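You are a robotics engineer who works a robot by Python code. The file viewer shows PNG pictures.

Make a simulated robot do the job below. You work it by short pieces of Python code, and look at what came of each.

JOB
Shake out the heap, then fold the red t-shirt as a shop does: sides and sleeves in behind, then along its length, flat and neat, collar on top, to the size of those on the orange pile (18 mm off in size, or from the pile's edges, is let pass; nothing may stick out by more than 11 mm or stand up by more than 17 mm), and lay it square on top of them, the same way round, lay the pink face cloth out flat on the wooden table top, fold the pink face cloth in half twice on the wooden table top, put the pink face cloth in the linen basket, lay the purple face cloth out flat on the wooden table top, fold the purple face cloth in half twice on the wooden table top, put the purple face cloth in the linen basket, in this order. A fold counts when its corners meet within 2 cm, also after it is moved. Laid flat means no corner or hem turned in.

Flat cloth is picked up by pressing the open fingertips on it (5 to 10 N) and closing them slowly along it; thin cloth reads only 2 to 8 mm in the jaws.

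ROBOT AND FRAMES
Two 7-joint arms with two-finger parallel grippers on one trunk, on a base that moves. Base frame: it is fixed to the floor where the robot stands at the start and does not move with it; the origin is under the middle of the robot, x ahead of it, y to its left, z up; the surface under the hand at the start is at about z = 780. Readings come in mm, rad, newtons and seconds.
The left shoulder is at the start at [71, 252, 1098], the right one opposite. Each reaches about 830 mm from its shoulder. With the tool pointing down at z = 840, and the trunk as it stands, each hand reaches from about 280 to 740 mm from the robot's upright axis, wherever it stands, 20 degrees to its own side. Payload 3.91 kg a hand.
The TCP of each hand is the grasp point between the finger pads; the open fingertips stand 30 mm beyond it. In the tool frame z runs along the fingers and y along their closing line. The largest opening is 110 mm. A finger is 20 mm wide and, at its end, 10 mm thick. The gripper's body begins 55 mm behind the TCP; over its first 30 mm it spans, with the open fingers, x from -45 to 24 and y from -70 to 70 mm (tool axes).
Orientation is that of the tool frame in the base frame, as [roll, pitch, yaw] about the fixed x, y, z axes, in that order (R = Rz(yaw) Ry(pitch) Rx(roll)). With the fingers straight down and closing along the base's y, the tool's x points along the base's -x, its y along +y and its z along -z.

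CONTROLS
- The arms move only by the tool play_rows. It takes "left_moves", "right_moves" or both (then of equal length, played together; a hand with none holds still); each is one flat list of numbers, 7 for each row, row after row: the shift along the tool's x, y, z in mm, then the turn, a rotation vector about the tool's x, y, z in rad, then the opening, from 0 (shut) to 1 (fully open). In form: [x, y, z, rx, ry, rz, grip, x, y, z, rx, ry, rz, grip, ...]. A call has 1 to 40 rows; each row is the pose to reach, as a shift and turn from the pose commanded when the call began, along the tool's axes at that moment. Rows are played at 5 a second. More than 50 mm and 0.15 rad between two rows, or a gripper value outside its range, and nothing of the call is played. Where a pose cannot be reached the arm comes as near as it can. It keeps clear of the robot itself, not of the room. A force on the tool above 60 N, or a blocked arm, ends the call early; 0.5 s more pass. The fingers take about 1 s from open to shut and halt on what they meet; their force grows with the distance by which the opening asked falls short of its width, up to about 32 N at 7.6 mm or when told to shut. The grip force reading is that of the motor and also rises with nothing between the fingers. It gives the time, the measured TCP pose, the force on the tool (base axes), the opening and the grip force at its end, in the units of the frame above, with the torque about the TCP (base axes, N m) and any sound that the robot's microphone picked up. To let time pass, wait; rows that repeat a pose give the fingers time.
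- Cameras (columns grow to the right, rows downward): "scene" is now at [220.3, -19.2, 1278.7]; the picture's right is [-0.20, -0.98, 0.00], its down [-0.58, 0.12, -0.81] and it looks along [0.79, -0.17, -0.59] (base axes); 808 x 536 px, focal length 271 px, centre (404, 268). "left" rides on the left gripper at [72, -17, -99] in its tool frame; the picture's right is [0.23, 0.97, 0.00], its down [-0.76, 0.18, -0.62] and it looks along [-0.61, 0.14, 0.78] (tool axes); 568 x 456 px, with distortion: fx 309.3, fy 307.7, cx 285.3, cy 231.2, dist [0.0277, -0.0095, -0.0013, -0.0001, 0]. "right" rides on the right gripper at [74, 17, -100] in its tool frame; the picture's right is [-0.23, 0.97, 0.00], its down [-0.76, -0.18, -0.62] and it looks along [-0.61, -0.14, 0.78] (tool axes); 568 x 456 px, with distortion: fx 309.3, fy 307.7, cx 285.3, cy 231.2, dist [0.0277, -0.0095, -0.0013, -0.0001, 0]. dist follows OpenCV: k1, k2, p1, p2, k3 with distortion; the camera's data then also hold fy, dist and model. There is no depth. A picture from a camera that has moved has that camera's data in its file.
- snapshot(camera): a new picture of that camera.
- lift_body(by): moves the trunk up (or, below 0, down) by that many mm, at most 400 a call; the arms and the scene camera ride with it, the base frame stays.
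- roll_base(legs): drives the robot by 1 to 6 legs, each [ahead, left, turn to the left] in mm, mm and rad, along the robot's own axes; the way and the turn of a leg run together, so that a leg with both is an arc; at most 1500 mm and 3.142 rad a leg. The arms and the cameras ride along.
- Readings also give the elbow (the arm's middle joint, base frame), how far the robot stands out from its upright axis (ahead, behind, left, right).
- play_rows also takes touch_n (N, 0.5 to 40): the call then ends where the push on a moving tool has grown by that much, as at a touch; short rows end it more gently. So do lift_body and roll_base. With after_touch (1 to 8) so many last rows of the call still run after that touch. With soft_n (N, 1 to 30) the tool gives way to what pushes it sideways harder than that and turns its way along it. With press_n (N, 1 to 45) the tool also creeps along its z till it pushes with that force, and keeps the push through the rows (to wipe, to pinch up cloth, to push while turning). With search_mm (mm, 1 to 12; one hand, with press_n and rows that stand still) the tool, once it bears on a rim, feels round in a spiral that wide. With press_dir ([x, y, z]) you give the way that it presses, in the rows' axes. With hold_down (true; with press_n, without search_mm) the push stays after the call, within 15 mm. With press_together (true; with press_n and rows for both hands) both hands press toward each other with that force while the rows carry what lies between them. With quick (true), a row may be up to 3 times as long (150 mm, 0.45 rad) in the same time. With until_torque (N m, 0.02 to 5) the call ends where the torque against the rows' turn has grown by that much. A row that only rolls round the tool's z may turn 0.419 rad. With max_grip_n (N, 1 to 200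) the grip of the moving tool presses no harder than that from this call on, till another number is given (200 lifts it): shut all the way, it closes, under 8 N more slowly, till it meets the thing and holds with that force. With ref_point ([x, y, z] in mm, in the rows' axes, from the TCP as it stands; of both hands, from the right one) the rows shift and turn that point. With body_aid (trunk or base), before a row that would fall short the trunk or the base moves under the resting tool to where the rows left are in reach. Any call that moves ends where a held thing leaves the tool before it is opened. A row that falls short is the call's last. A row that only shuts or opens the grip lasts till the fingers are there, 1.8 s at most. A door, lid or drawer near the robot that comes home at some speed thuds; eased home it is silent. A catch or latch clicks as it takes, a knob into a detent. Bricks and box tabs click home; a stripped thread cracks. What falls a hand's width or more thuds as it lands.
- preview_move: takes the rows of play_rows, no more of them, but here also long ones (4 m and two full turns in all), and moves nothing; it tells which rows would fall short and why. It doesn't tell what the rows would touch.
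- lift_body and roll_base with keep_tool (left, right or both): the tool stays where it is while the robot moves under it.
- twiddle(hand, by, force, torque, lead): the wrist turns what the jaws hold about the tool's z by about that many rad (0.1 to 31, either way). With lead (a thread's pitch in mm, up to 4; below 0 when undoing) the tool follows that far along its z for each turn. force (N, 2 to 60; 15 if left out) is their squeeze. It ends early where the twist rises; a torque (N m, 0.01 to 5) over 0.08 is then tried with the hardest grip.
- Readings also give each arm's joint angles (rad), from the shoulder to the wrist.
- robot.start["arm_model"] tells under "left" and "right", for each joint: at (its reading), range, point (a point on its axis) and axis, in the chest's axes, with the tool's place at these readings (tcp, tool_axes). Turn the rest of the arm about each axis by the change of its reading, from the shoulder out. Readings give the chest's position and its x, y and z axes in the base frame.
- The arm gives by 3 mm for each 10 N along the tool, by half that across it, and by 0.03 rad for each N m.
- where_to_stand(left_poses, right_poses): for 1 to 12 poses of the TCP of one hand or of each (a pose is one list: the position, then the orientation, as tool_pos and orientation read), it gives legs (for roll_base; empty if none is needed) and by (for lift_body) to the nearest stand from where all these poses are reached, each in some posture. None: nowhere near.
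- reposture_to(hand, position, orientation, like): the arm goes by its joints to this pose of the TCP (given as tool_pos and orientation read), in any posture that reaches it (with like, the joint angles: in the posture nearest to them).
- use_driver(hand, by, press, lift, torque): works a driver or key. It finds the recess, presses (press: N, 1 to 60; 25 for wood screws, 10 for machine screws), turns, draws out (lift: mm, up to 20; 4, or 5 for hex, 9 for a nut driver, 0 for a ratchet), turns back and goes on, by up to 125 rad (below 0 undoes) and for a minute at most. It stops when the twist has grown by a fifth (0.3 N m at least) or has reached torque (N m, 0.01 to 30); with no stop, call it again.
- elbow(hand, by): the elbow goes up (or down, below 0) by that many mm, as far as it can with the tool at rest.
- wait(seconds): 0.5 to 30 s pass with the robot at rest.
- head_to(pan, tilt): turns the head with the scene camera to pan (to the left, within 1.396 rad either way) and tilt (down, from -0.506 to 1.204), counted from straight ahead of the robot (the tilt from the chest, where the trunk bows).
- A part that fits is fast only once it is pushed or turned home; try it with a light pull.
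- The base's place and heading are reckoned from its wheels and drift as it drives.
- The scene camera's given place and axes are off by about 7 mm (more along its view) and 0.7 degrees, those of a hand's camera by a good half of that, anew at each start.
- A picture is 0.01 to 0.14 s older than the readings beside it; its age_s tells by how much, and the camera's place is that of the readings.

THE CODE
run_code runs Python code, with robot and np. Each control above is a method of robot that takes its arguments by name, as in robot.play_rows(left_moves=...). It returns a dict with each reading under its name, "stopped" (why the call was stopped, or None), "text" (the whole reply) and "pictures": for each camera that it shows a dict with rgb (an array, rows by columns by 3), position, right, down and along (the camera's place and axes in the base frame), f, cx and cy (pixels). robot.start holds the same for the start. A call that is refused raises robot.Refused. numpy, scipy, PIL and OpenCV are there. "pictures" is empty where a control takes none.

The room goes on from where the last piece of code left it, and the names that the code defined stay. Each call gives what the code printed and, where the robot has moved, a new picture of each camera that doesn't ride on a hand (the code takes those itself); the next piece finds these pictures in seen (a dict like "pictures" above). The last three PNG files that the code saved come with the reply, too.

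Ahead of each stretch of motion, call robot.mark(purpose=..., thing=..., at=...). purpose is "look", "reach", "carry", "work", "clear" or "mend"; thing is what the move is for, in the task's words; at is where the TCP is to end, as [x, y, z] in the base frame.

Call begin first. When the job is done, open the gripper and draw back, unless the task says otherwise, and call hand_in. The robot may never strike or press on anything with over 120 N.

Request:
begin()

```text
The code runs in /workdir/runs/start0.
time_s: 0.0
left_tool_pos: [425.2, 57.5, 997.9]
left_orientation: [3.14, -0.004, 3.138]
left_wrist_force: [0.0, 0.0, 0.0]
left_wrist_torque: [0.0, 0.0, 0.0]
left_grip_width: 110.0
left_grasp_force: 0.1
left_joint angles: [2.196, 0.414, -1.407, 1.929, -1.407, 1.731, -1.609]
left_elbow: [386.1, 358.9, 1134.8]
right_tool_pos: [419.2, -338.5, 1001.2]
right_orientation: [-3.14, 0.002, -3.138]
right_wrist_force: [0.0, 0.0, 0.0]
right_wrist_torque: [0.0, 0.0, 0.0]
right_grip_width: 110.0
right_grasp_force: 0.1
right_joint angles: [0.194, 2.351, 0.269, 2.103, 2.173, -1.1, 0.621]
right_elbow: [176.1, -482.8, 1315.2]
trunk travel left (down, up): [-362.0, 153.0]
robot x, y, heading: [-1.1, -0.8, -0.003]
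stands out: [480.0, 300.0, 420.0, 560.0]
chest position: [54.0, 0.1, 1107.5]
chest axes: [[0.8665, 0.0, -0.4991], [0.0, 1.0, 0.0], [0.4991, 0.0, 0.8665]]
head pan, tilt: [-0.206, 0.632]
at 0 s; pictures: scene
```

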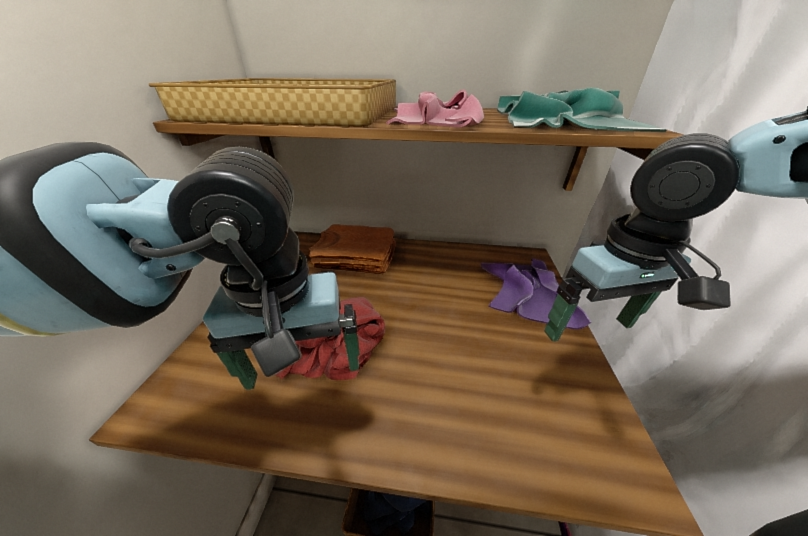

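```python
import numpy as np, cv2, json
from PIL import Image
print(robot.start.keys())
print({k:v for k,v in robot.start.items() if k not in ('pictures','text')})
def save(p,name,scale=1,crop=None):
    im=Image.fromarray(p['rgb'])
    if crop: im=im.crop(crop)
    if scale!=1: im=im.resize((int(im.width*scale),int(im.height*scale)),Image.LANCZOS)
    im.save(name)
P={}
for c in ['scene','left','right']:
    r=robot.snapshot(camera=c)
    P[c]=r['pictures'][c]
    print(c,{k:v for k,v in P[c].items() if k!='rgb'})
save(P['scene'],'s.png',2); save(P['left'],'l.png',2); save(P['right'],'r.png',2)
```

```text
dict_keys(['stopped', 'text', 'time_s', 'left_tool_pos', 'left_orientation', 'left_wrist_force', 'left_wrist_torque', 'left_grip_width', 'left_grasp_force', 'left_joint angles', 'left_elbow', 'right_tool_pos', 'right_orientation', 'right_wrist_force', 'right_wrist_torque', 'right_grip_width', 'right_grasp_force', 'right_joint angles', 'right_elbow', 'trunk travel left (down, up)', 'robot x, y, heading', 'stands out', 'chest position', 'chest axes', 'head pan, tilt', 'pictures', 'arm_model'])
{'stopped': None, 'time_s': 0.0, 'left_tool_pos': [425.2, 57.5, 997.9], 'left_orientation': [3.14, -0.004, 3.138], 'left_wrist_force': [0.0, 0.0, 0.0], 'left_wrist_torque': [0.0, 0.0, 0.0], 'left_grip_width': 110.0, 'left_grasp_force': 0.1, 'left_joint angles': [2.196, 0.414, -1.407, 1.929, -1.407, 1.731, -1.609], 'left_elbow': [386.1, 358.9, 1134.8], 'right_tool_pos': [419.2, -338.5, 1001.2], 'right_orientation': [-3.14, 0.002, -3.138], 'right_wrist_force': [0.0, 0.0, 0.0], 'right_wrist_torque': [0.0, 0.0, 0.0], 'right_grip_width': 110.0, 'right_grasp_force': 0.1, 'right_joint angles': [0.194, 2.351, 0.269, 2.103, 2.173, -1.1, 0.621], 'right_elbow': [176.1, -482.8, 1315.2], 'trunk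 travel left (down, up)': [-362.0, 153.0], 'robot x, y, heading': [-1.1, -0.8, -0.003], 'stands out': [480.0, 300.0, 420.0, 560.0], 'chest position': [54.0, 0.1, 1107.5], 'chest axes': [[0.8665, 0.0, -0.4991], [0.0, 1.0, 0.0], [0.4991, 0.0, 0.8665]], 'head pan, tilt': [-0.206, 0.632], 'arm_model': {'left': {'at': [2.19528, 0.41347, -1.40621, 1.92859, -1.40586, 1.73067, -1.6085], 'range': [[-1.15192, 2.96706], [-0.40143, 2.56563], [-2.56563, 2.56563], [0.03491, 2.51327], [-2.86234, 2.86234], [-2.00713, 2.00713], [-3.00197, 3.00197]], 'point': [[20.0, 182.0, 0.0], [20.0, 252.0, 0.0], [94.2, 292.1, 53.5], [274.0, 358.6, 189.1], [292.5, 263.4, 223.1], [282.3, 57.3, 255.3], [309.6, 57.3, 207.5]], 'axis': [[0.0, -1.0, 0.0], [-0.5846, 0.0, 0.8113], [-0.7429, -0.4019, -0.5354], [0.6302, -0.15, -0.7618], [0.0487, 0.9869, -0.154], [0.8679, 0.0346, 0.4956], [-0.4958, -0.0014, 0.8684]], 'slides': [False, False, False, False, False, False, False], 'tcp': [376.5, 57.5, 90.3], 'tool_axes': [[-0.8684, 0.0031, -0.4958], [0.002, 1.0, 0.0027], [0.4958, 0.0014, -0.8684]]}, 'right': {'at': [0.19443, 2.35148, 0.26791, 2.10382, 2.17206, -1.10026, 0.62204], 'range': [[-1.15192, 2.96706], [-0.40143, 2.56563], [-2.56563, 2.56563], [0.03491, 2.51327], [-2.86234, 2.86234], [-2.00713, 2.00713], [-3.00197, 3.00197]], 'point': [[20.0, -182.0, 0.0], [20.0, -252.0, 0.0], [6.4, -322.9, 68.9], [2.1, -482.9, 240.9], [96.2, -447.1, 261.3], [274.4, -338.2, 254.8], [301.9, -338.3, 207.1]], 'axis': [[0.0, -1.0, 0.0], [-0.9812, 0.0, -0.1931], [-0.1359, -0.7105, 0.6905], [-0.3921, 0.6786, 0.6211], [0.8527, 0.5215, -0.0314], [0.5065, -0.8105, 0.2944], [0.5006, -0.0016, -0.8657]], 'slides': [False, False, False, False, False, False, False], 'tcp': [369.5, -338.5, 90.3], 'tool_axes': [[-0.8657, -0.0038, -0.5006], [-0.0025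, 1.0, -0.0033], [0.5006, -0.0016, -0.8657]]}}}
scene {'position': array([ 220.3,  -19.2, 1278.7]), 'right': array([-0.2046, -0.9788,  0.    ]), 'down': array([-0.5785,  0.1209, -0.8066]), 'along': array([ 0.7896, -0.165 , -0.591 ]), 'f': 270.8, 'cx': 404.0, 'cy': 268.0, 'age_s': 0.109}
left {'position': array([ 352.7,   41.7, 1096.3]), 'right': array([-0.2243,  0.9745,  0.0024]), 'down': array([0.7648, 0.1745, 0.6201]), 'along': array([ 0.6039,  0.141 , -0.7845]), 'f': 309.3, 'cx': 285.3, 'cy': 231.2, 'fy': 307.7, 'dist': array([ 0.0277, -0.0095, -0.0013, -0.0001,  0.    ]), 'model': 'radial', 'age_s': 0.101}
right {'position': array([ 345.6, -321.6, 1102.3]), 'right': array([ 0.2234,  0.9747, -0.001 ]), 'down': array([ 0.7615, -0.1738,  0.6244]), 'along': array([ 0.6084, -0.1403, -0.7811]), 'f': 309.3, 'cx': 285.3, 'cy': 231.2, 'fy': 307.7, 'dist': array([ 0.0277, -0.0095, -0.0013, -0.0001,  0.    ]), 'model': 'radial', 'age_s': 0.102}
at 0 s; pictures: s.png, l.png, r.png
```

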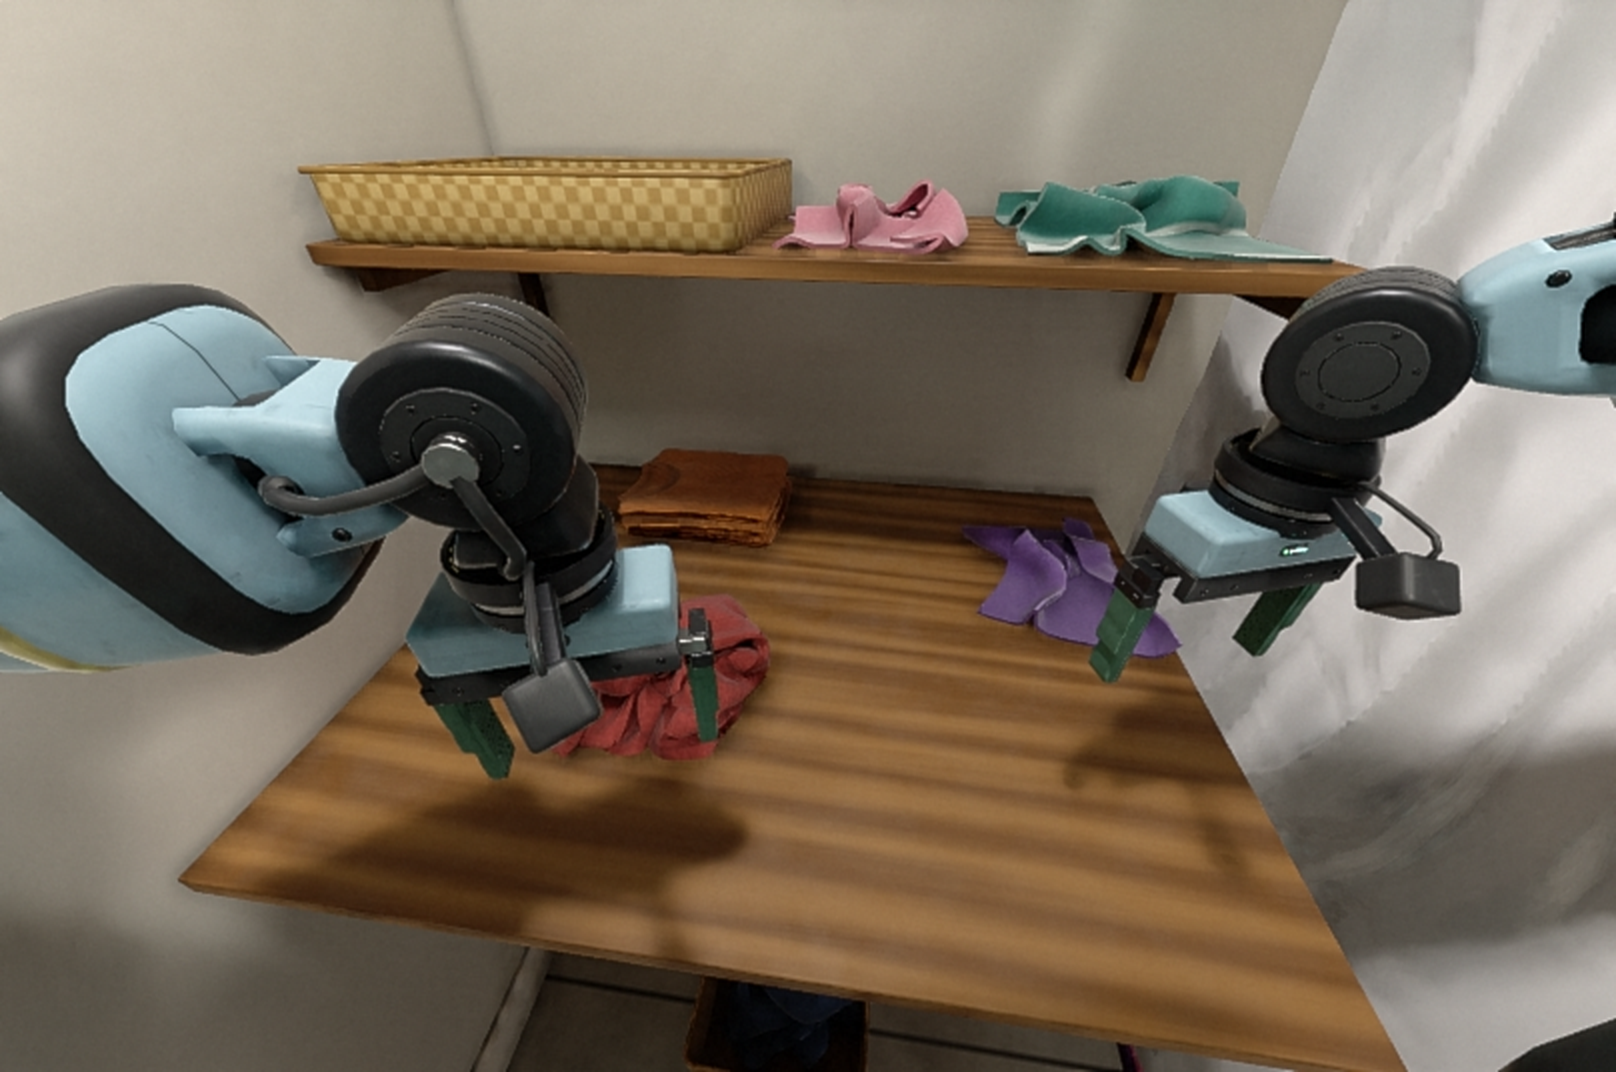

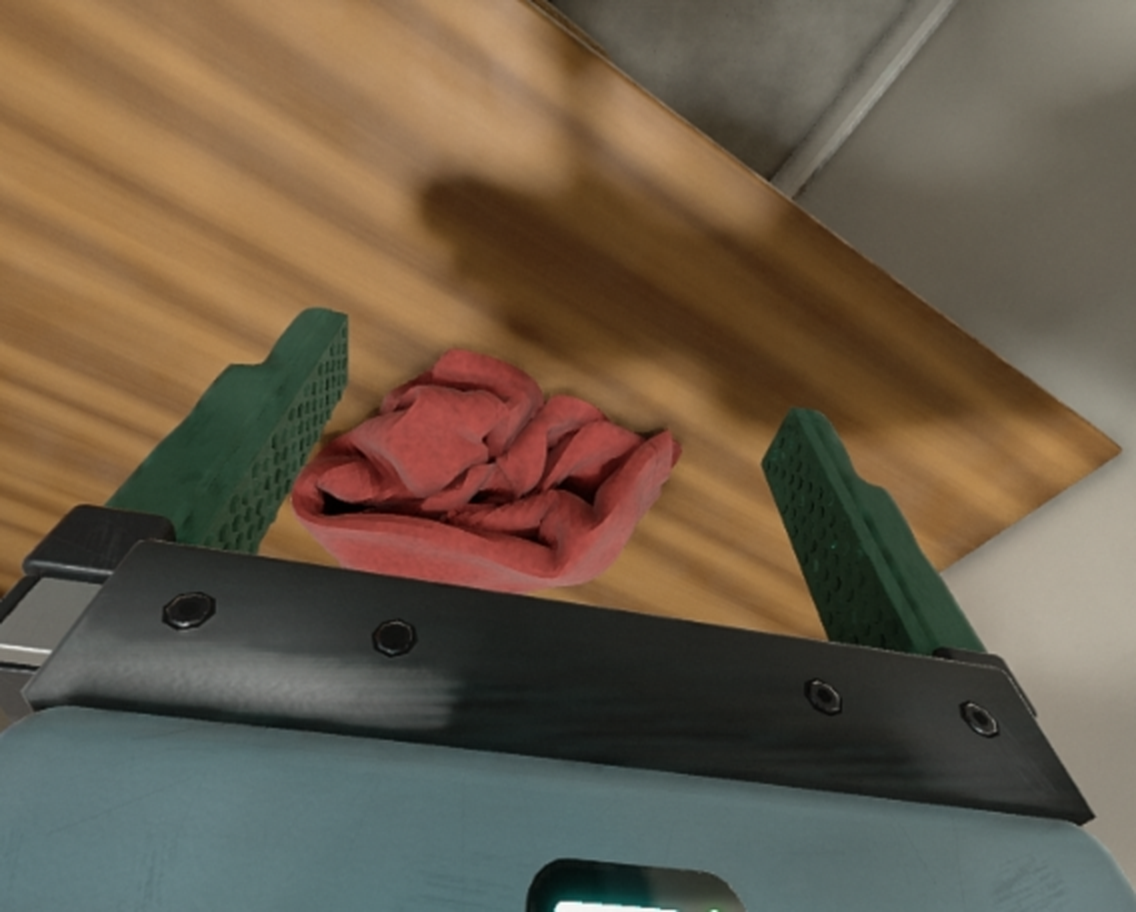

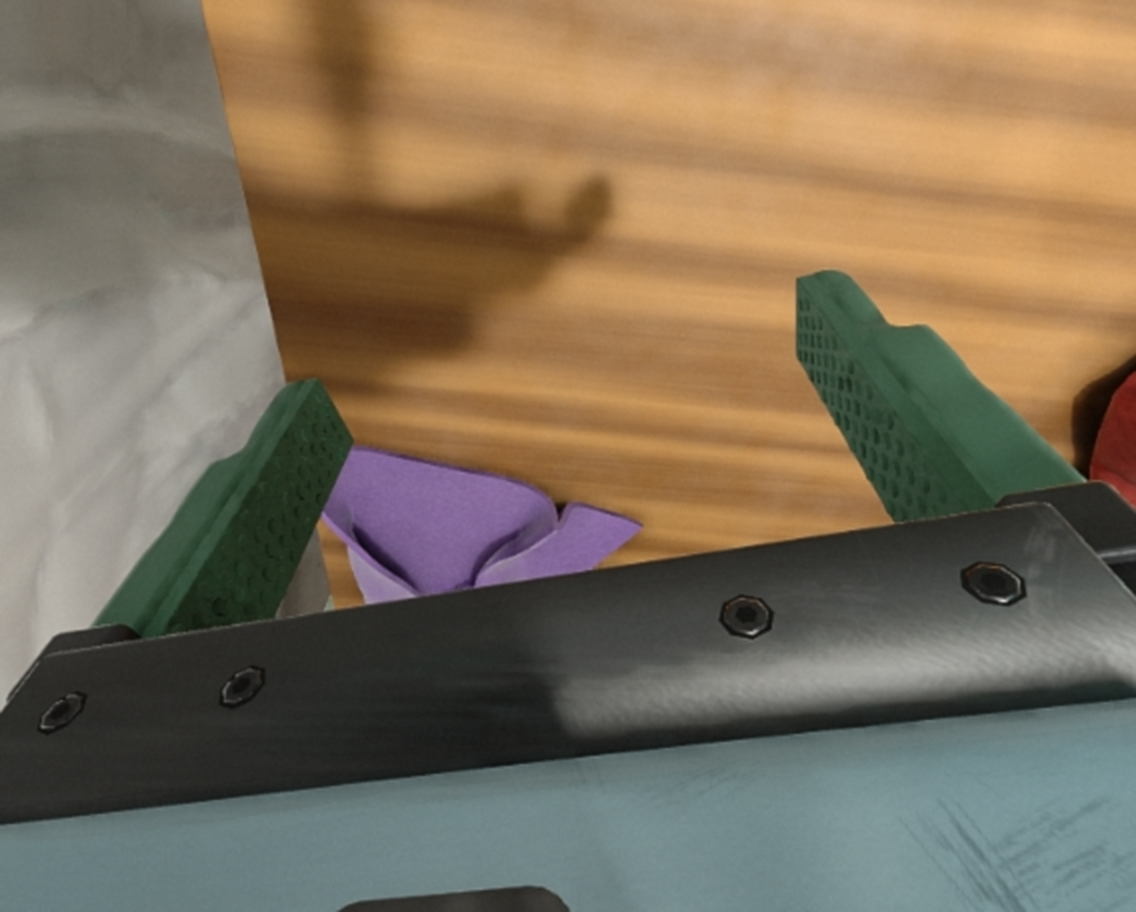

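```python
from scipy.spatial.transform import Rotation as Rot
def ray(p,u,v):
    if 'dist' in p:
        K=np.array([[p['f'],0,p['cx']],[0,p['fy'],p['cy']],[0,0,1.]])
        x,y=cv2.undistortPoints(np.array([[[u,v]]],float),K,np.array(p['dist'],float))[0,0]
    else:
        x=(u-p['cx'])/p['f']; y=(v-p['cy'])/p['f']
    d=x*np.array(p['right'])+y*np.array(p['down'])+np.array(p['along'])
    return d/np.linalg.norm(d)
def hit(p,u,v,z=780):
    d=ray(p,u,v); o=np.array(p['position'])
    return o+d*(z-o[2])/d[2]
def proj(p,X):
    X=np.asarray(X,float); D=X-np.array(p['position'])
    zz=D@np.array(p['along']); x=D@np.array(p['right'])/zz; y=D@np.array(p['down'])/zz
    if 'dist' in p:
        k1,k2,p1,p2,k3=p['dist']; r2=x*x+y*y; r2=np.minimum(r2,3.0)
        f=1+k1*r2+k2*r2*r2+k3*r2**3
        x,y=x*f+2*p1*x*y+p2*(r2+2*x*x), y*f+p1*(r2+2*y*y)+2*p2*x*y
        u=x*p['f']+p['cx']; v=y*p['fy']+p['cy']
    else:
        u=x*p['f']+p['cx']; v=y*p['f']+p['cy']
    u=np.where(zz>0,u,-1e4); v=np.where(zz>0,v,-1e4)
    return np.stack([u,v],-1)
def tri(obs):
    A=np.zeros((3,3)); b=np.zeros(3)
    for p,u,v in obs:
        d=ray(p,u,v); M=np.eye(3)-np.outer(d,d); A+=M; b+=M@np.array(p['position'])
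    X=np.linalg.solve(A,b)
    return X,[round(float(np.linalg.norm(np.cross(X-np.array(p['position']),ray(p,u,v)))),1) for p,u,v in obs]
def ortho(p,name=None,z=780,xr=(250,1100),yr=(-700,600),s=1.0,grid=100,pts=None):
    # up = +x, left = +y
    xs=np.arange(xr[1],xr[0],-1/s); ys=np.arange(yr[1],yr[0],-1/s)
    X,Y=np.meshgrid(xs,ys,indexing='ij')
    uv=proj(p,np.stack([X,Y,np.full_like(X,z)],-1)).astype(np.float32)
    im=cv2.remap(p['rgb'],uv[...,0],uv[...,1],cv2.INTER_CUBIC)
    im=np.ascontiguousarray(im)
    if grid:
        ov=im.copy()
        for x in range(int(np.ceil(xr[0]/grid))*grid,int(xr[1])+1,grid):
            r=int(round((xr[1]-x)*s)); cv2.line(ov,(0,r),(im.shape[1],r),(255,255,255),1)
        for y in range(int(np.ceil(yr[0]/grid))*grid,int(yr[1])+1,grid):
            c=int(round((yr[1]-y)*s)); cv2.line(ov,(c,0),(c,im.shape[0]),(255,255,255),1)
        im=cv2.addWeighted(ov,0.3,im,0.7,0)
        for x in range(int(np.ceil(xr[0]/grid))*grid,int(xr[1])+1,grid):
            r=int(round((xr[1]-x)*s)); cv2.putText(im,str(x),(2,r-2),0,0.45,(0,255,255),1)
        for y in range(int(np.ceil(yr[0]/grid))*grid,int(yr[1])+1,grid):
            c=int(round((yr[1]-y)*s)); cv2.putText(im,str(y),(c+2,12),0,0.45,(0,255,255),1)
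    if pts is not None:
        for q in pts: cv2.circle(im,(int(round((yr[1]-q[1])*s)),int(round((xr[1]-q[0])*s))),4,(0,255,0),1)
    if name: Image.fromarray(im).save(name)
    return im
S=P['scene']
for n,(u,v) in dict(FL=(180,880),FR=(1405,1072),Fm=(700,962),BR=(1093,498),R=(1180,650),Bm=(800,478),L=(410,646)).items():
    print(n,hit(S,u/2,v/2).round())
print('FL tri',tri([(S,90,440),(P['left'],1121/2,451/2)]))
print('purple corner',tri([(S,980/2,612/2),(P['right'],642/2,524/2)]))
ortho(S,'o.png',s=1.1)
save(S,'c1.png',6,(290,200,430,300))
save(S,'c2.png',4,(370,60,700,160))
```

```text
FL [518. 454. 780.]
FR [ 217. -423.  780.]
Fm [373.  32. 780.]
BR [ 895. -662.  780.]
R [ 566. -551.  780.]
Bm [1065. -181.  780.]
L [764. 363. 780.]
FL tri (array([526.70116932, 471.69254662, 756.72042944]), [5.0, 5.0])
purple corner (array([ 671.18687275, -342.52105964,  778.95007734]), [4.3, 4.3])
at 0 s; pictures: o.png, c1.png, c2.png
```

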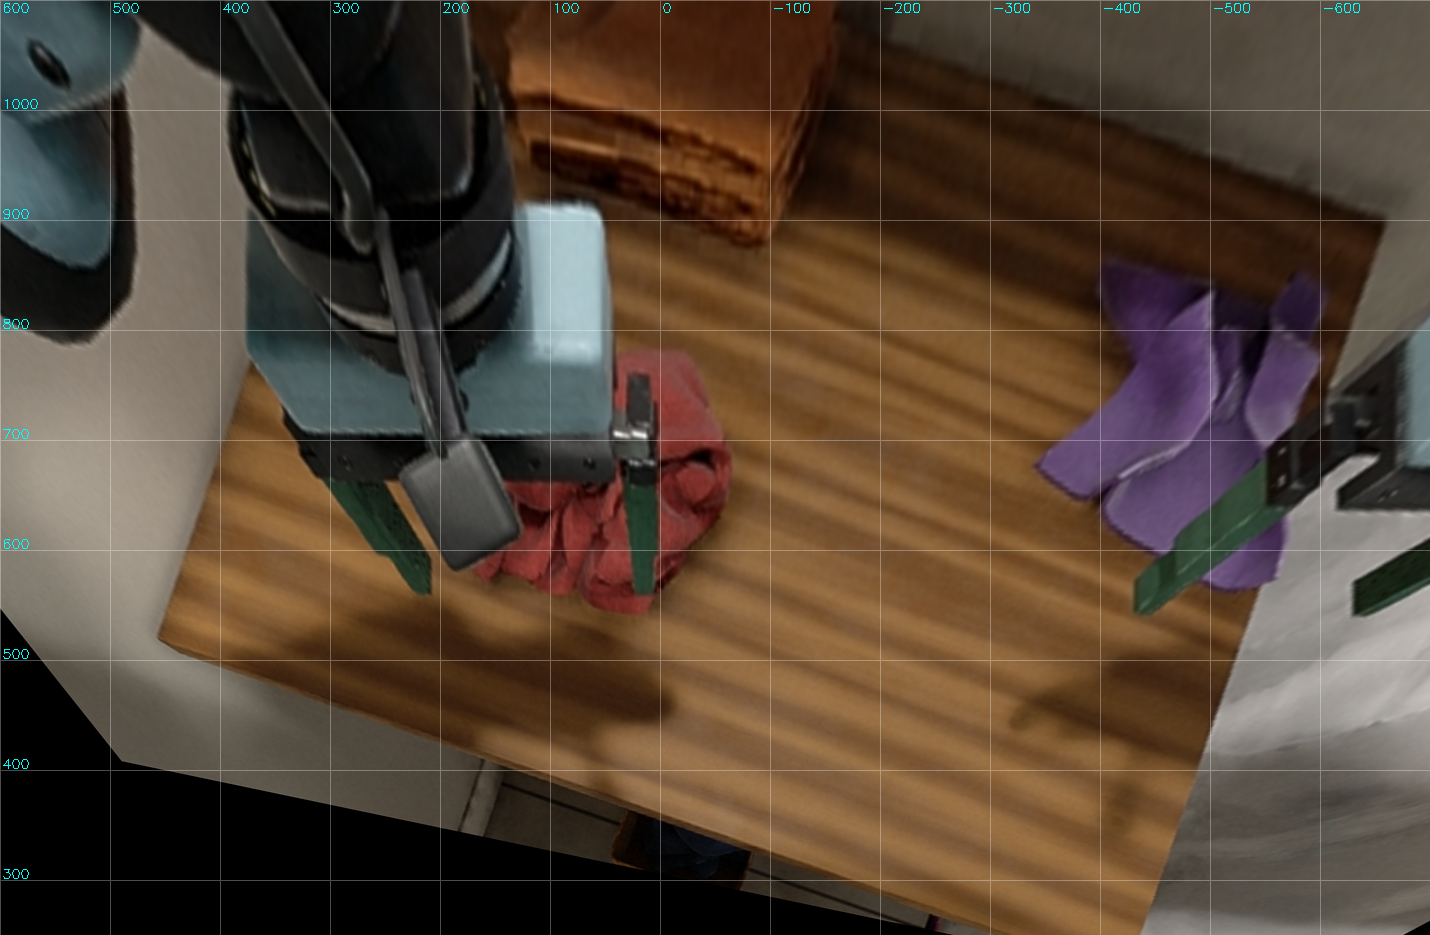

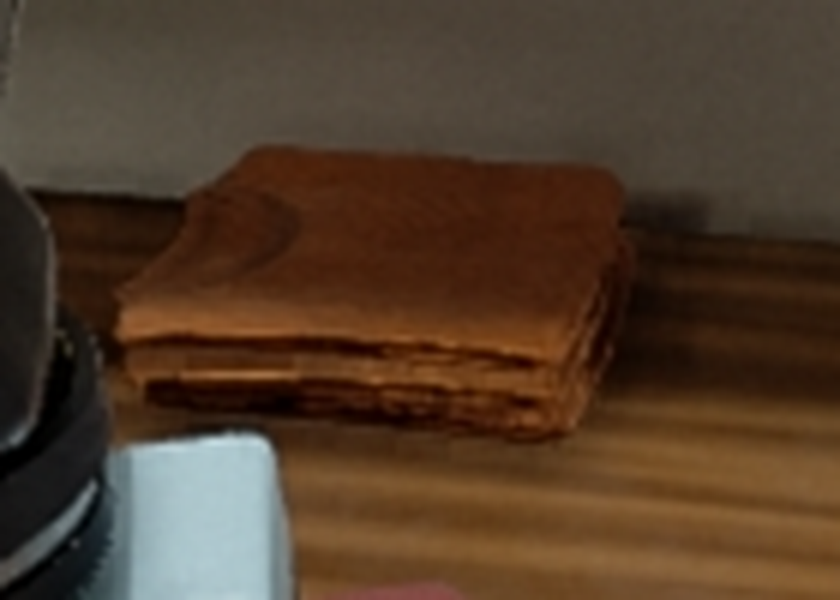

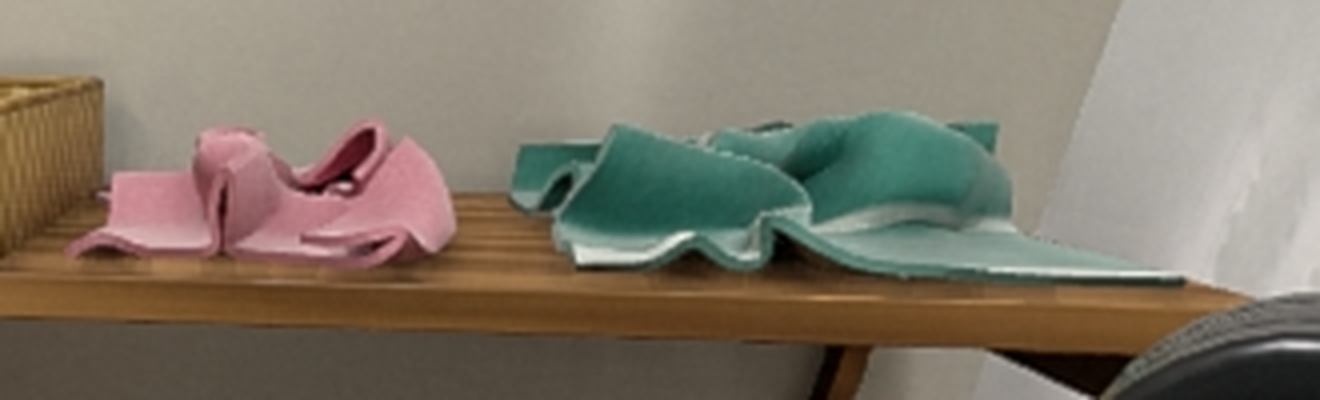

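```python
import time
th=-0.3306
A=np.array([np.cos(th),np.sin(th),0]); B=np.array([-np.sin(th),np.cos(th),0]); Z=np.array([0,0,1.])
def T(X): X=np.asarray(X,float); return np.array([X@A,X@B,X[2]])
def W(t): return t[0]*A+t[1]*B+t[2]*Z
def hita(p,u,v,a):
    d=ray(p,u,v); o=np.array(p['position']); return o+d*(a-o@A)/(d@A)
print('shelf back top',T(hita(S,980/2,217/2,1062)).round())
print('bracket bottom R',T(hita(S,1135/2,380/2,1040)).round())
print('wall corner',T(hita(S,490/2,150/2,1062)).round(),T(hita(S,450/2,10/2,1062)).round())
zs=T(hita(S,980/2,217/2,1062))[2]
for n,(u,v) in dict(sfl=(307,245),sfm=(850,262),sfr=(1360,268),bl=(340,238),br=(735,252),bbr=(790,215),pinkL=(778,247),pinkR=(960,248),greenL=(1030,254),greenR=(1330,260)).items():
    print(n,T(hit(S,u/2,v/2,zs)).round())
for n,(u,v) in dict(a=(145,405),b=(565,440)).items():
    print('pile',n,T(hit(S,290+u/6,200+v/6,780)).round())
for z in (0,150,300):
    print('floor basket',z,T(hit(S,690/2,1065/2,z)).round(),T(hit(S,868/2,1005/2,z)).round(),T(hit(S,708/2,980/2,z)).round())
print('skirting',T(hit(S,545/2,955/2,0)).round(),T(hit(S,500/2,1070/2,0)).round())
print('heap',T([650,50,780]))
```

```text
shelf back top [1062.  -69. 1196.]
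bracket bottom R [1040. -324.  995.]
wall corner [1062.  597. 1267.] [1062.  598. 1405.]
sfl [ 741.  609. 1196.]
sfm [ 716.   81. 1196.]
sfr [ 740. -324. 1196.]
bl [ 787.  615. 1196.]
br [ 753.  188. 1196.]
bbr [1054.  183. 1196.]
pinkL [ 786.  154. 1196.]
pinkR [ 801.  -18. 1196.]
greenL [ 775.  -77. 1196.]
greenR [ 776. -324. 1196.]
pile a [858. 417. 780.]
pile b [855. 194. 780.]
floor basket 0 [401. 280.   0.] [518. -19.   0.] [518. 281.   0.]
floor basket 150 [379. 254. 150.] [483. -11. 150.] [482. 255. 150.]
floor basket 300 [357. 227. 300.] [447.  -2. 300.] [447. 228. 300.]
skirting [516. 606.   0.] [354. 600.   0.]
heap [598.57050606 258.28927441 780.        ]
at 0 s; pictures: none, as the robot has not moved
```

```python
robot.mark(purpose='look',thing='floor under the wooden table top',at=[425,57,998])
t0=time.time()
r=robot.head_to(pan=-0.33,tilt=1.15)
print(r['text']); print(time.time()-t0)
S1=robot.snapshot(camera='scene')['pictures']['scene']
print({k:v for k,v in S1.items() if k!='rgb'})
save(S1,'s.png',2)
```

```text
time_s: 1.4
left_tool_pos: [425.2, 57.6, 997.9]
left_orientation: [3.14, -0.004, 3.138]
left_wrist_force: [-0.2, 0.1, -0.2]
left_wrist_torque: [0.0, -0.02, 0.0]
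left_grip_width: 110.0
left_grasp_force: 0.1
left_joint angles: [2.196, 0.414, -1.407, 1.929, -1.407, 1.731, -1.609]
left_elbow: [386.1, 358.9, 1134.8]
right_tool_pos: [419.2, -338.5, 1001.2]
right_orientation: [-3.14, 0.002, -3.138]
right_wrist_force: [0.0, 0.0, 0.0]
right_wrist_torque: [0.0, 0.0, 0.0]
right_grip_width: 110.0
right_grasp_force: 0.1
right_joint angles: [0.194, 2.351, 0.269, 2.103, 2.173, -1.1, 0.621]
right_elbow: [176.1, -482.8, 1315.2]
trunk travel left (down, up): [-362.0, 153.0]
robot x, y, heading: [-1.1, -0.8, -0.003]
stands out: [480.0, 300.0, 420.0, 560.0]
chest position: [54.0, 0.1, 1107.5]
chest axes: [[0.8665, 0.0, -0.4991], [0.0, 1.0, 0.0], [0.4991, 0.0, 0.8665]]
head pan, tilt: [-0.332, 1.148]
1.1841211318969727
{'position': array([ 187.9,  -20.4, 1237.2]), 'right': array([-0.3251, -0.9457,  0.    ]), 'down': array([-0.8629,  0.2966, -0.4092]), 'along': array([ 0.387 , -0.133 , -0.9124]), 'f': 270.8, 'cx': 404.0, 'cy': 268.0, 'age_s': 0.089}
at 1 s; pictures: scene, s.png
```

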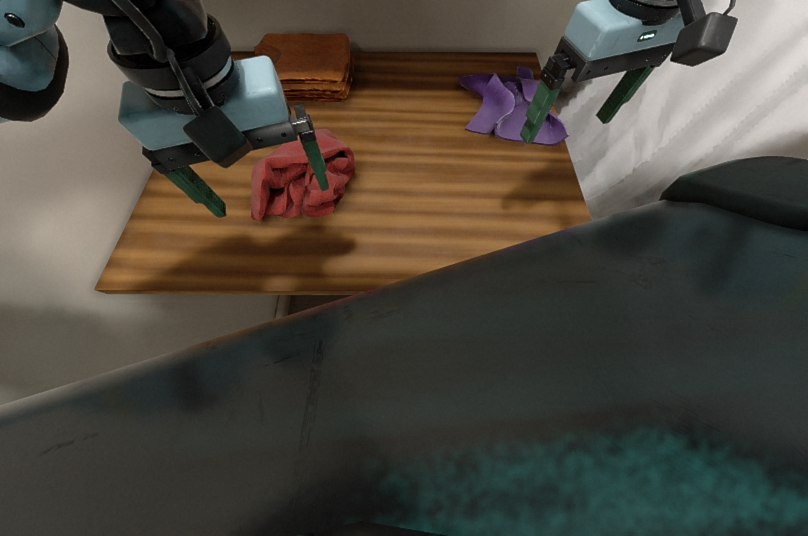

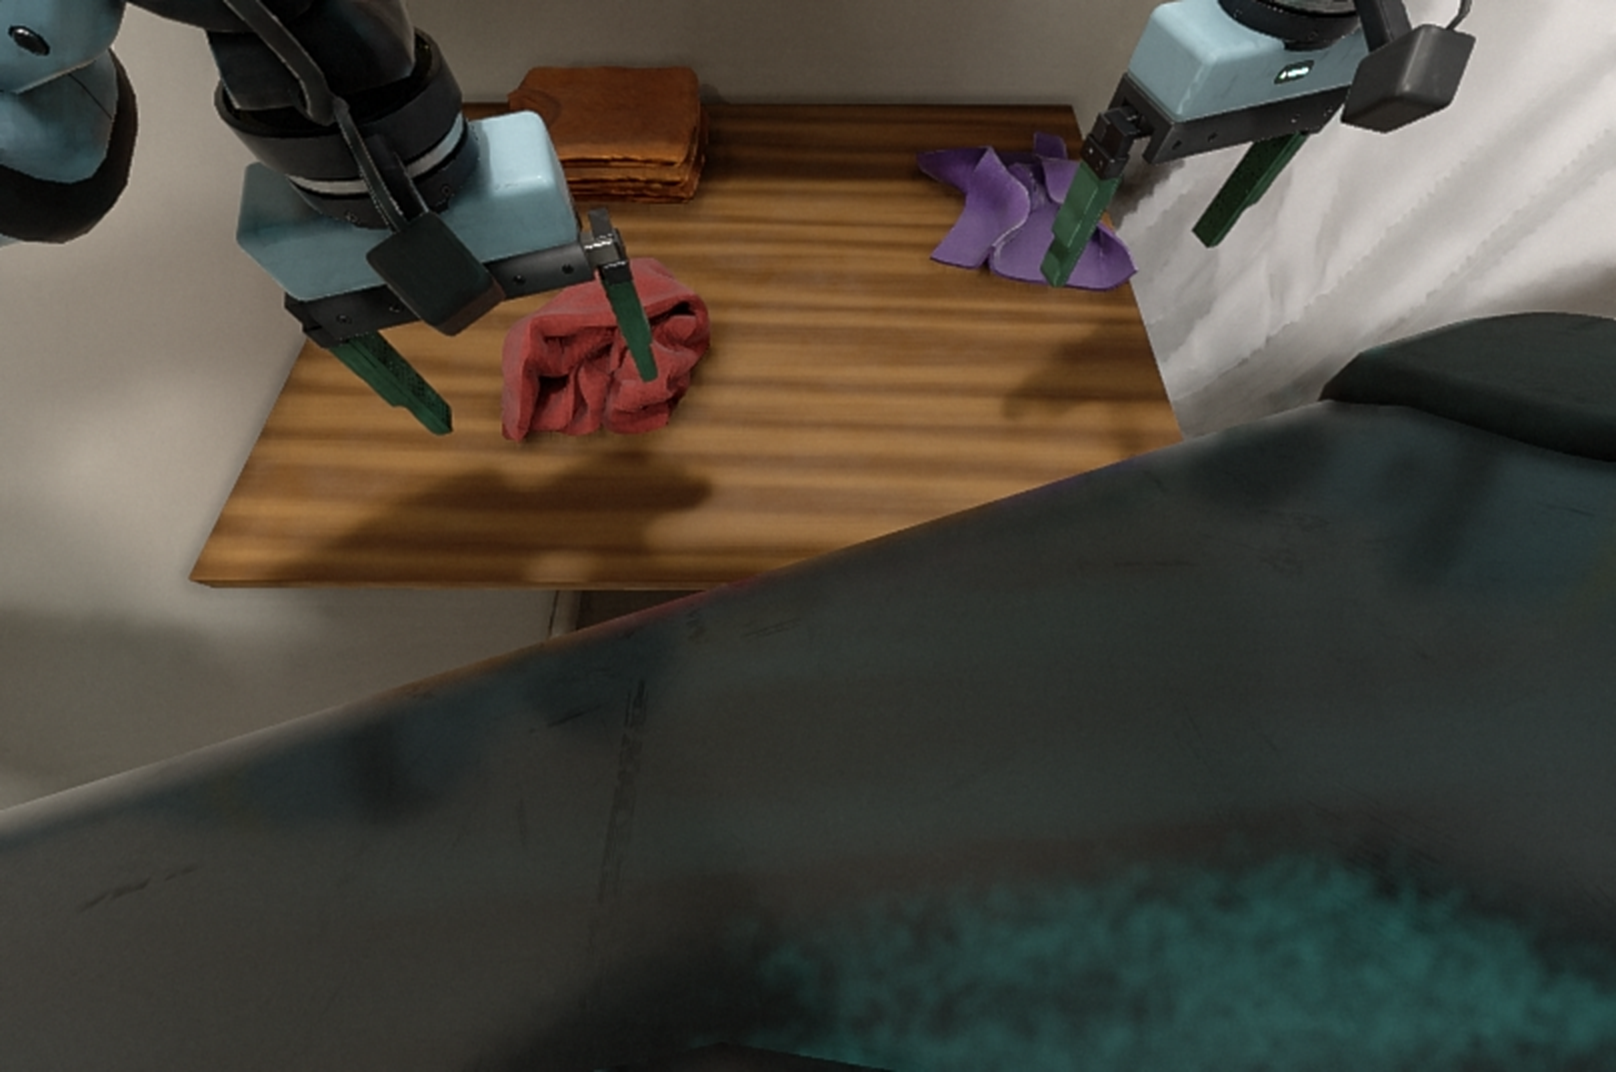

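```python
RT=np.stack([A,B,Z],1)
def Rtool(zdir,ydir):
    z=np.array(zdir,float); z/=np.linalg.norm(z); y=np.array(ydir,float); y-=z*(y@z); y/=np.linalg.norm(y)
    return np.stack([np.cross(y,z),y,z],1)
def pose_list(t,Rt): return list(map(float,W(t)))+list(map(float,Rot.from_matrix(RT@Rt).as_euler('xyz')))
Rd=Rtool([0,0,-1],[0,1,0])
for nm,L,R_ in [('down at pile',[pose_list([900,390,870],Rd)],[pose_list([900,220,870],Rd)]),
                ('horiz at pile',[pose_list([900,390,850],Rtool([1,0,-.3],[0,0,1]))],[pose_list([900,220,850],Rtool([1,0,-.3],[0,0,-1]))]),
                ('far pile',[pose_list([1010,400,870],Rtool([1,0,-1],[0,1,0]))],None),
                ('basket',[pose_list([880,330,1330],Rtool([1,0,-1],[0,1,0]))],None),
                ('pink',None,[pose_list([830,70,1230],Rtool([1,0,-1],[0,1,0]))])]:
    kw={}
    if L: kw['left_poses']=L
    if R_: kw['right_poses']=R_
    r=robot.where_to_stand(**kw); print(nm,r['text'])
save(S1,'c1.png',7,(230,20,380,120))
save(S1,'c2.png',7,(235,115,375,235))
save(P['left'],'c3.png',5,(135,160,355,310))
```

```text
down at pile legs: None
by: None
horiz at pile legs: [[150.0, 225.0, 0.0], [0.0, 0.0, -0.262]]
by: -200.0
far pile legs: [[150.0, 225.0, 0.0], [0.0, 0.0, -1.047]]
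by: -200.0
basket legs: [[150.0, 225.0, 0.0], [0.0, 0.0, -1.571]]
by: 100.0
pink legs: [[75.0, 75.0, 0.0], [0.0, 0.0, 0.524]]
by: 0.0
at 1 s; pictures: scene, c1.png, c2.png, c3.png
```

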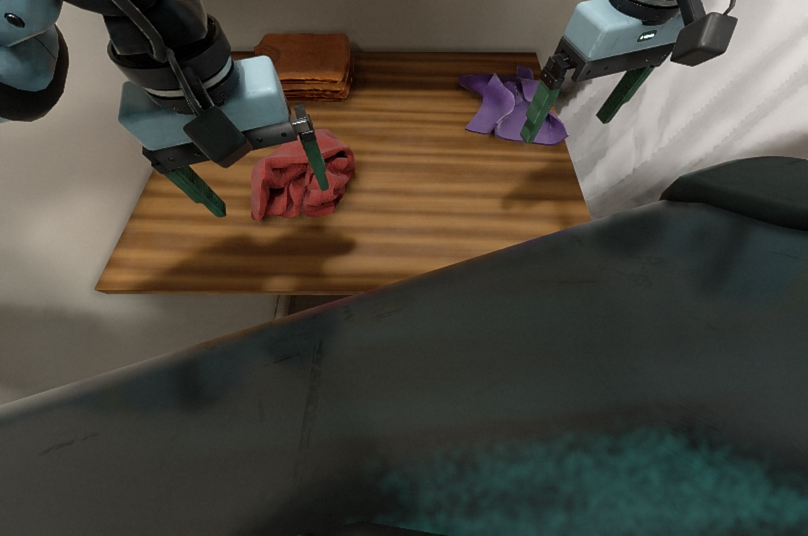

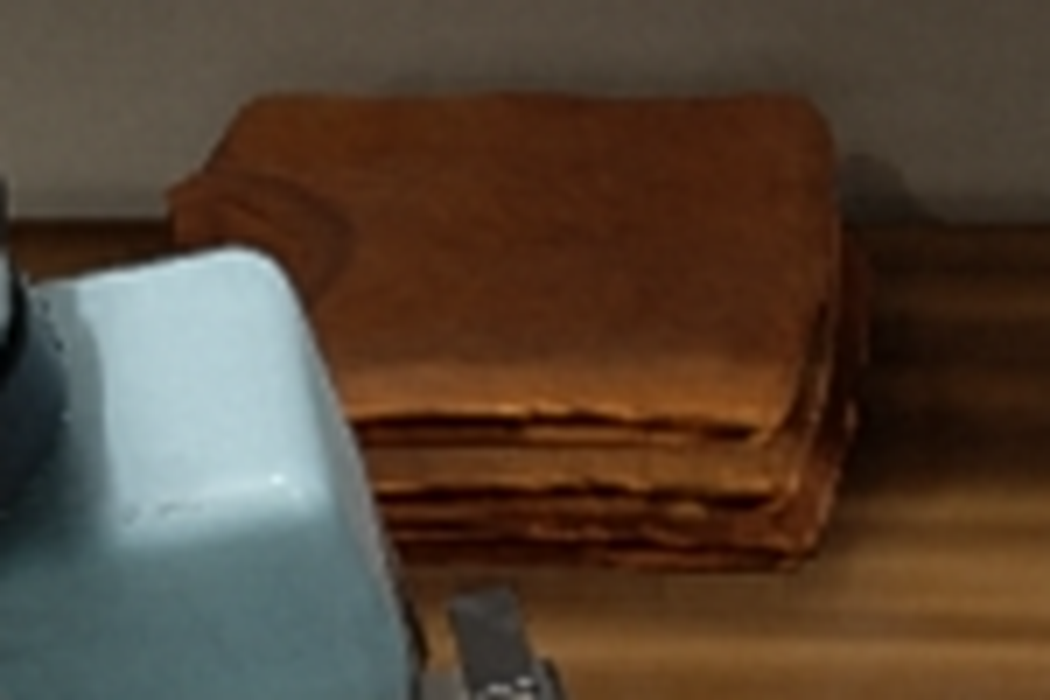

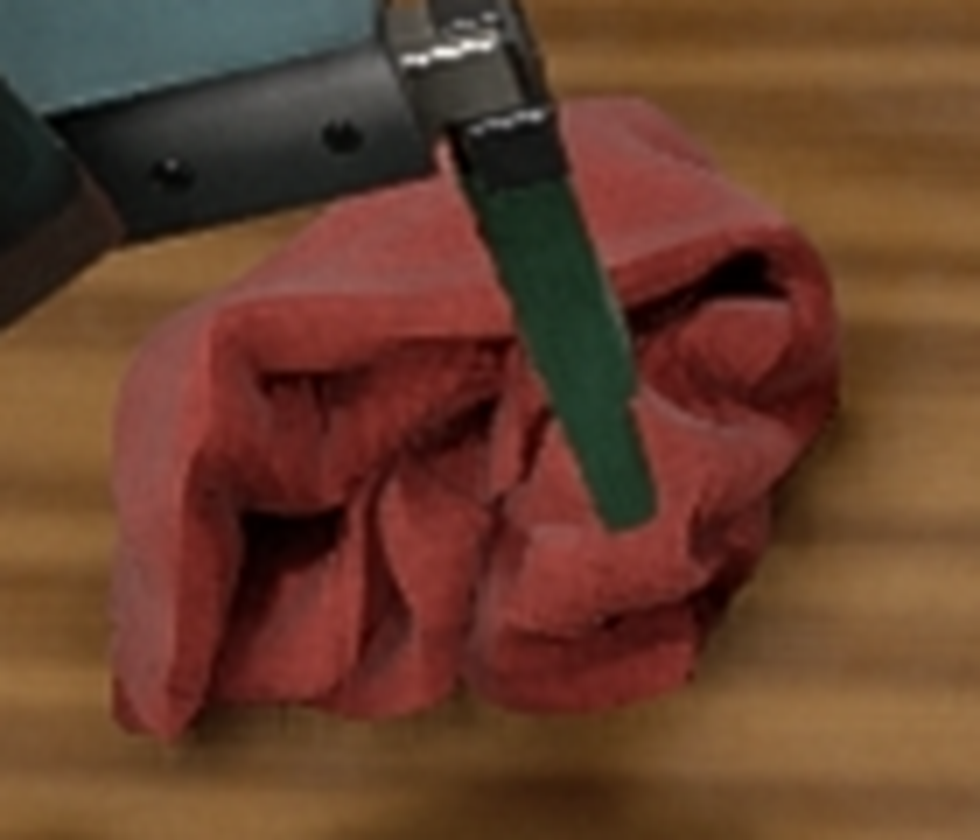

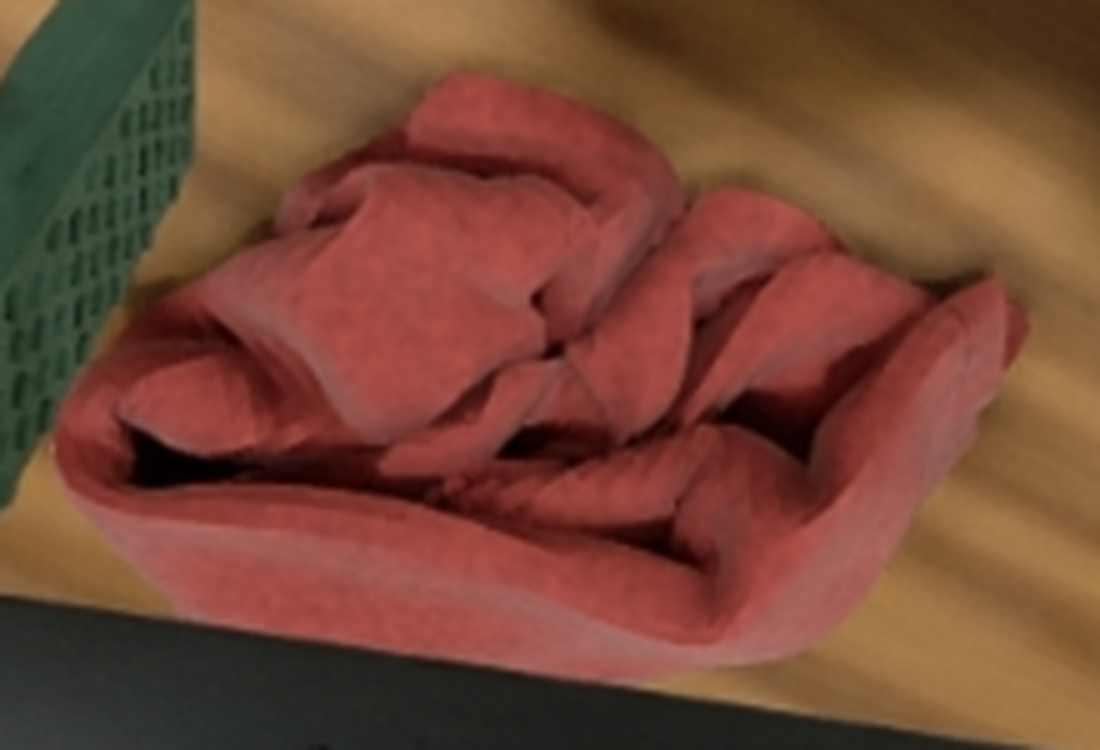

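```python
robot.mark(purpose='reach',thing='red t-shirt',at=[465,-15,998])
r=robot.roll_base(legs=[[34,77,-0.328]])
print(r['stopped'],r['robot x, y, heading'],r['stands out'])
r=robot.head_to(pan=0.0,tilt=0.78)
R=r
print(r['text'])
def snap(c): return robot.snapshot(camera=c)['pictures'][c]
S2=snap('scene'); L2=snap('left')
print({k:v for k,v in S2.items() if k!='rgb'})
save(S2,'s.png',2); save(L2,'l.png',2)
```

```text
None [44.2, 68.3, -0.324] [480.0, 300.0, 420.0, 560.0]
time_s: 4.4
left_tool_pos: [466.9, -11.5, 998.0]
left_orientation: [3.14, -0.003, 2.812]
left_wrist_force: [0.0, 0.2, 0.0]
left_wrist_torque: [-0.03, 0.0, 0.0]
left_grip_width: 110.0
left_grasp_force: 0.1
left_joint angles: [2.196, 0.414, -1.407, 1.929, -1.407, 1.731, -1.609]
left_elbow: [526.1, 286.1, 1134.8]
right_tool_pos: [334.2, -384.7, 1001.3]
right_orientation: [-3.14, 0.002, 2.819]
right_wrist_force: [-0.1, 0.0, 0.0]
right_wrist_torque: [0.01, 0.01, 0.0]
right_grip_width: 110.0
right_grasp_force: 0.0
right_joint angles: [0.194, 2.351, 0.269, 2.103, 2.173, -1.1, 0.621]
right_elbow: [57.0, -442.9, 1315.1]
trunk travel left (down, up): [-362.0, 153.0]
robot x, y, heading: [44.3, 68.4, -0.324]
stands out: [480.0, 300.0, 420.0, 560.0]
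chest position: [96.8, 52.9, 1107.7]
chest axes: [[0.8207, -0.278, -0.4991], [0.3208, 0.9472, 0.0], [0.4728, -0.1601, 0.8665]]
head pan, tilt: [0.0, 0.78]
{'position': array([ 249.9,    1.4, 1265.2]), 'right': array([-0.3201, -0.9474,  0.    ]), 'down': array([-0.6663,  0.2252, -0.7109]), 'along': array([ 0.6735, -0.2276, -0.7033]), 'f': 270.8, 'cx': 404.0, 'cy': 268.0, 'age_s': 0.111}
at 4 s; pictures: scene, s.png, l.png
```

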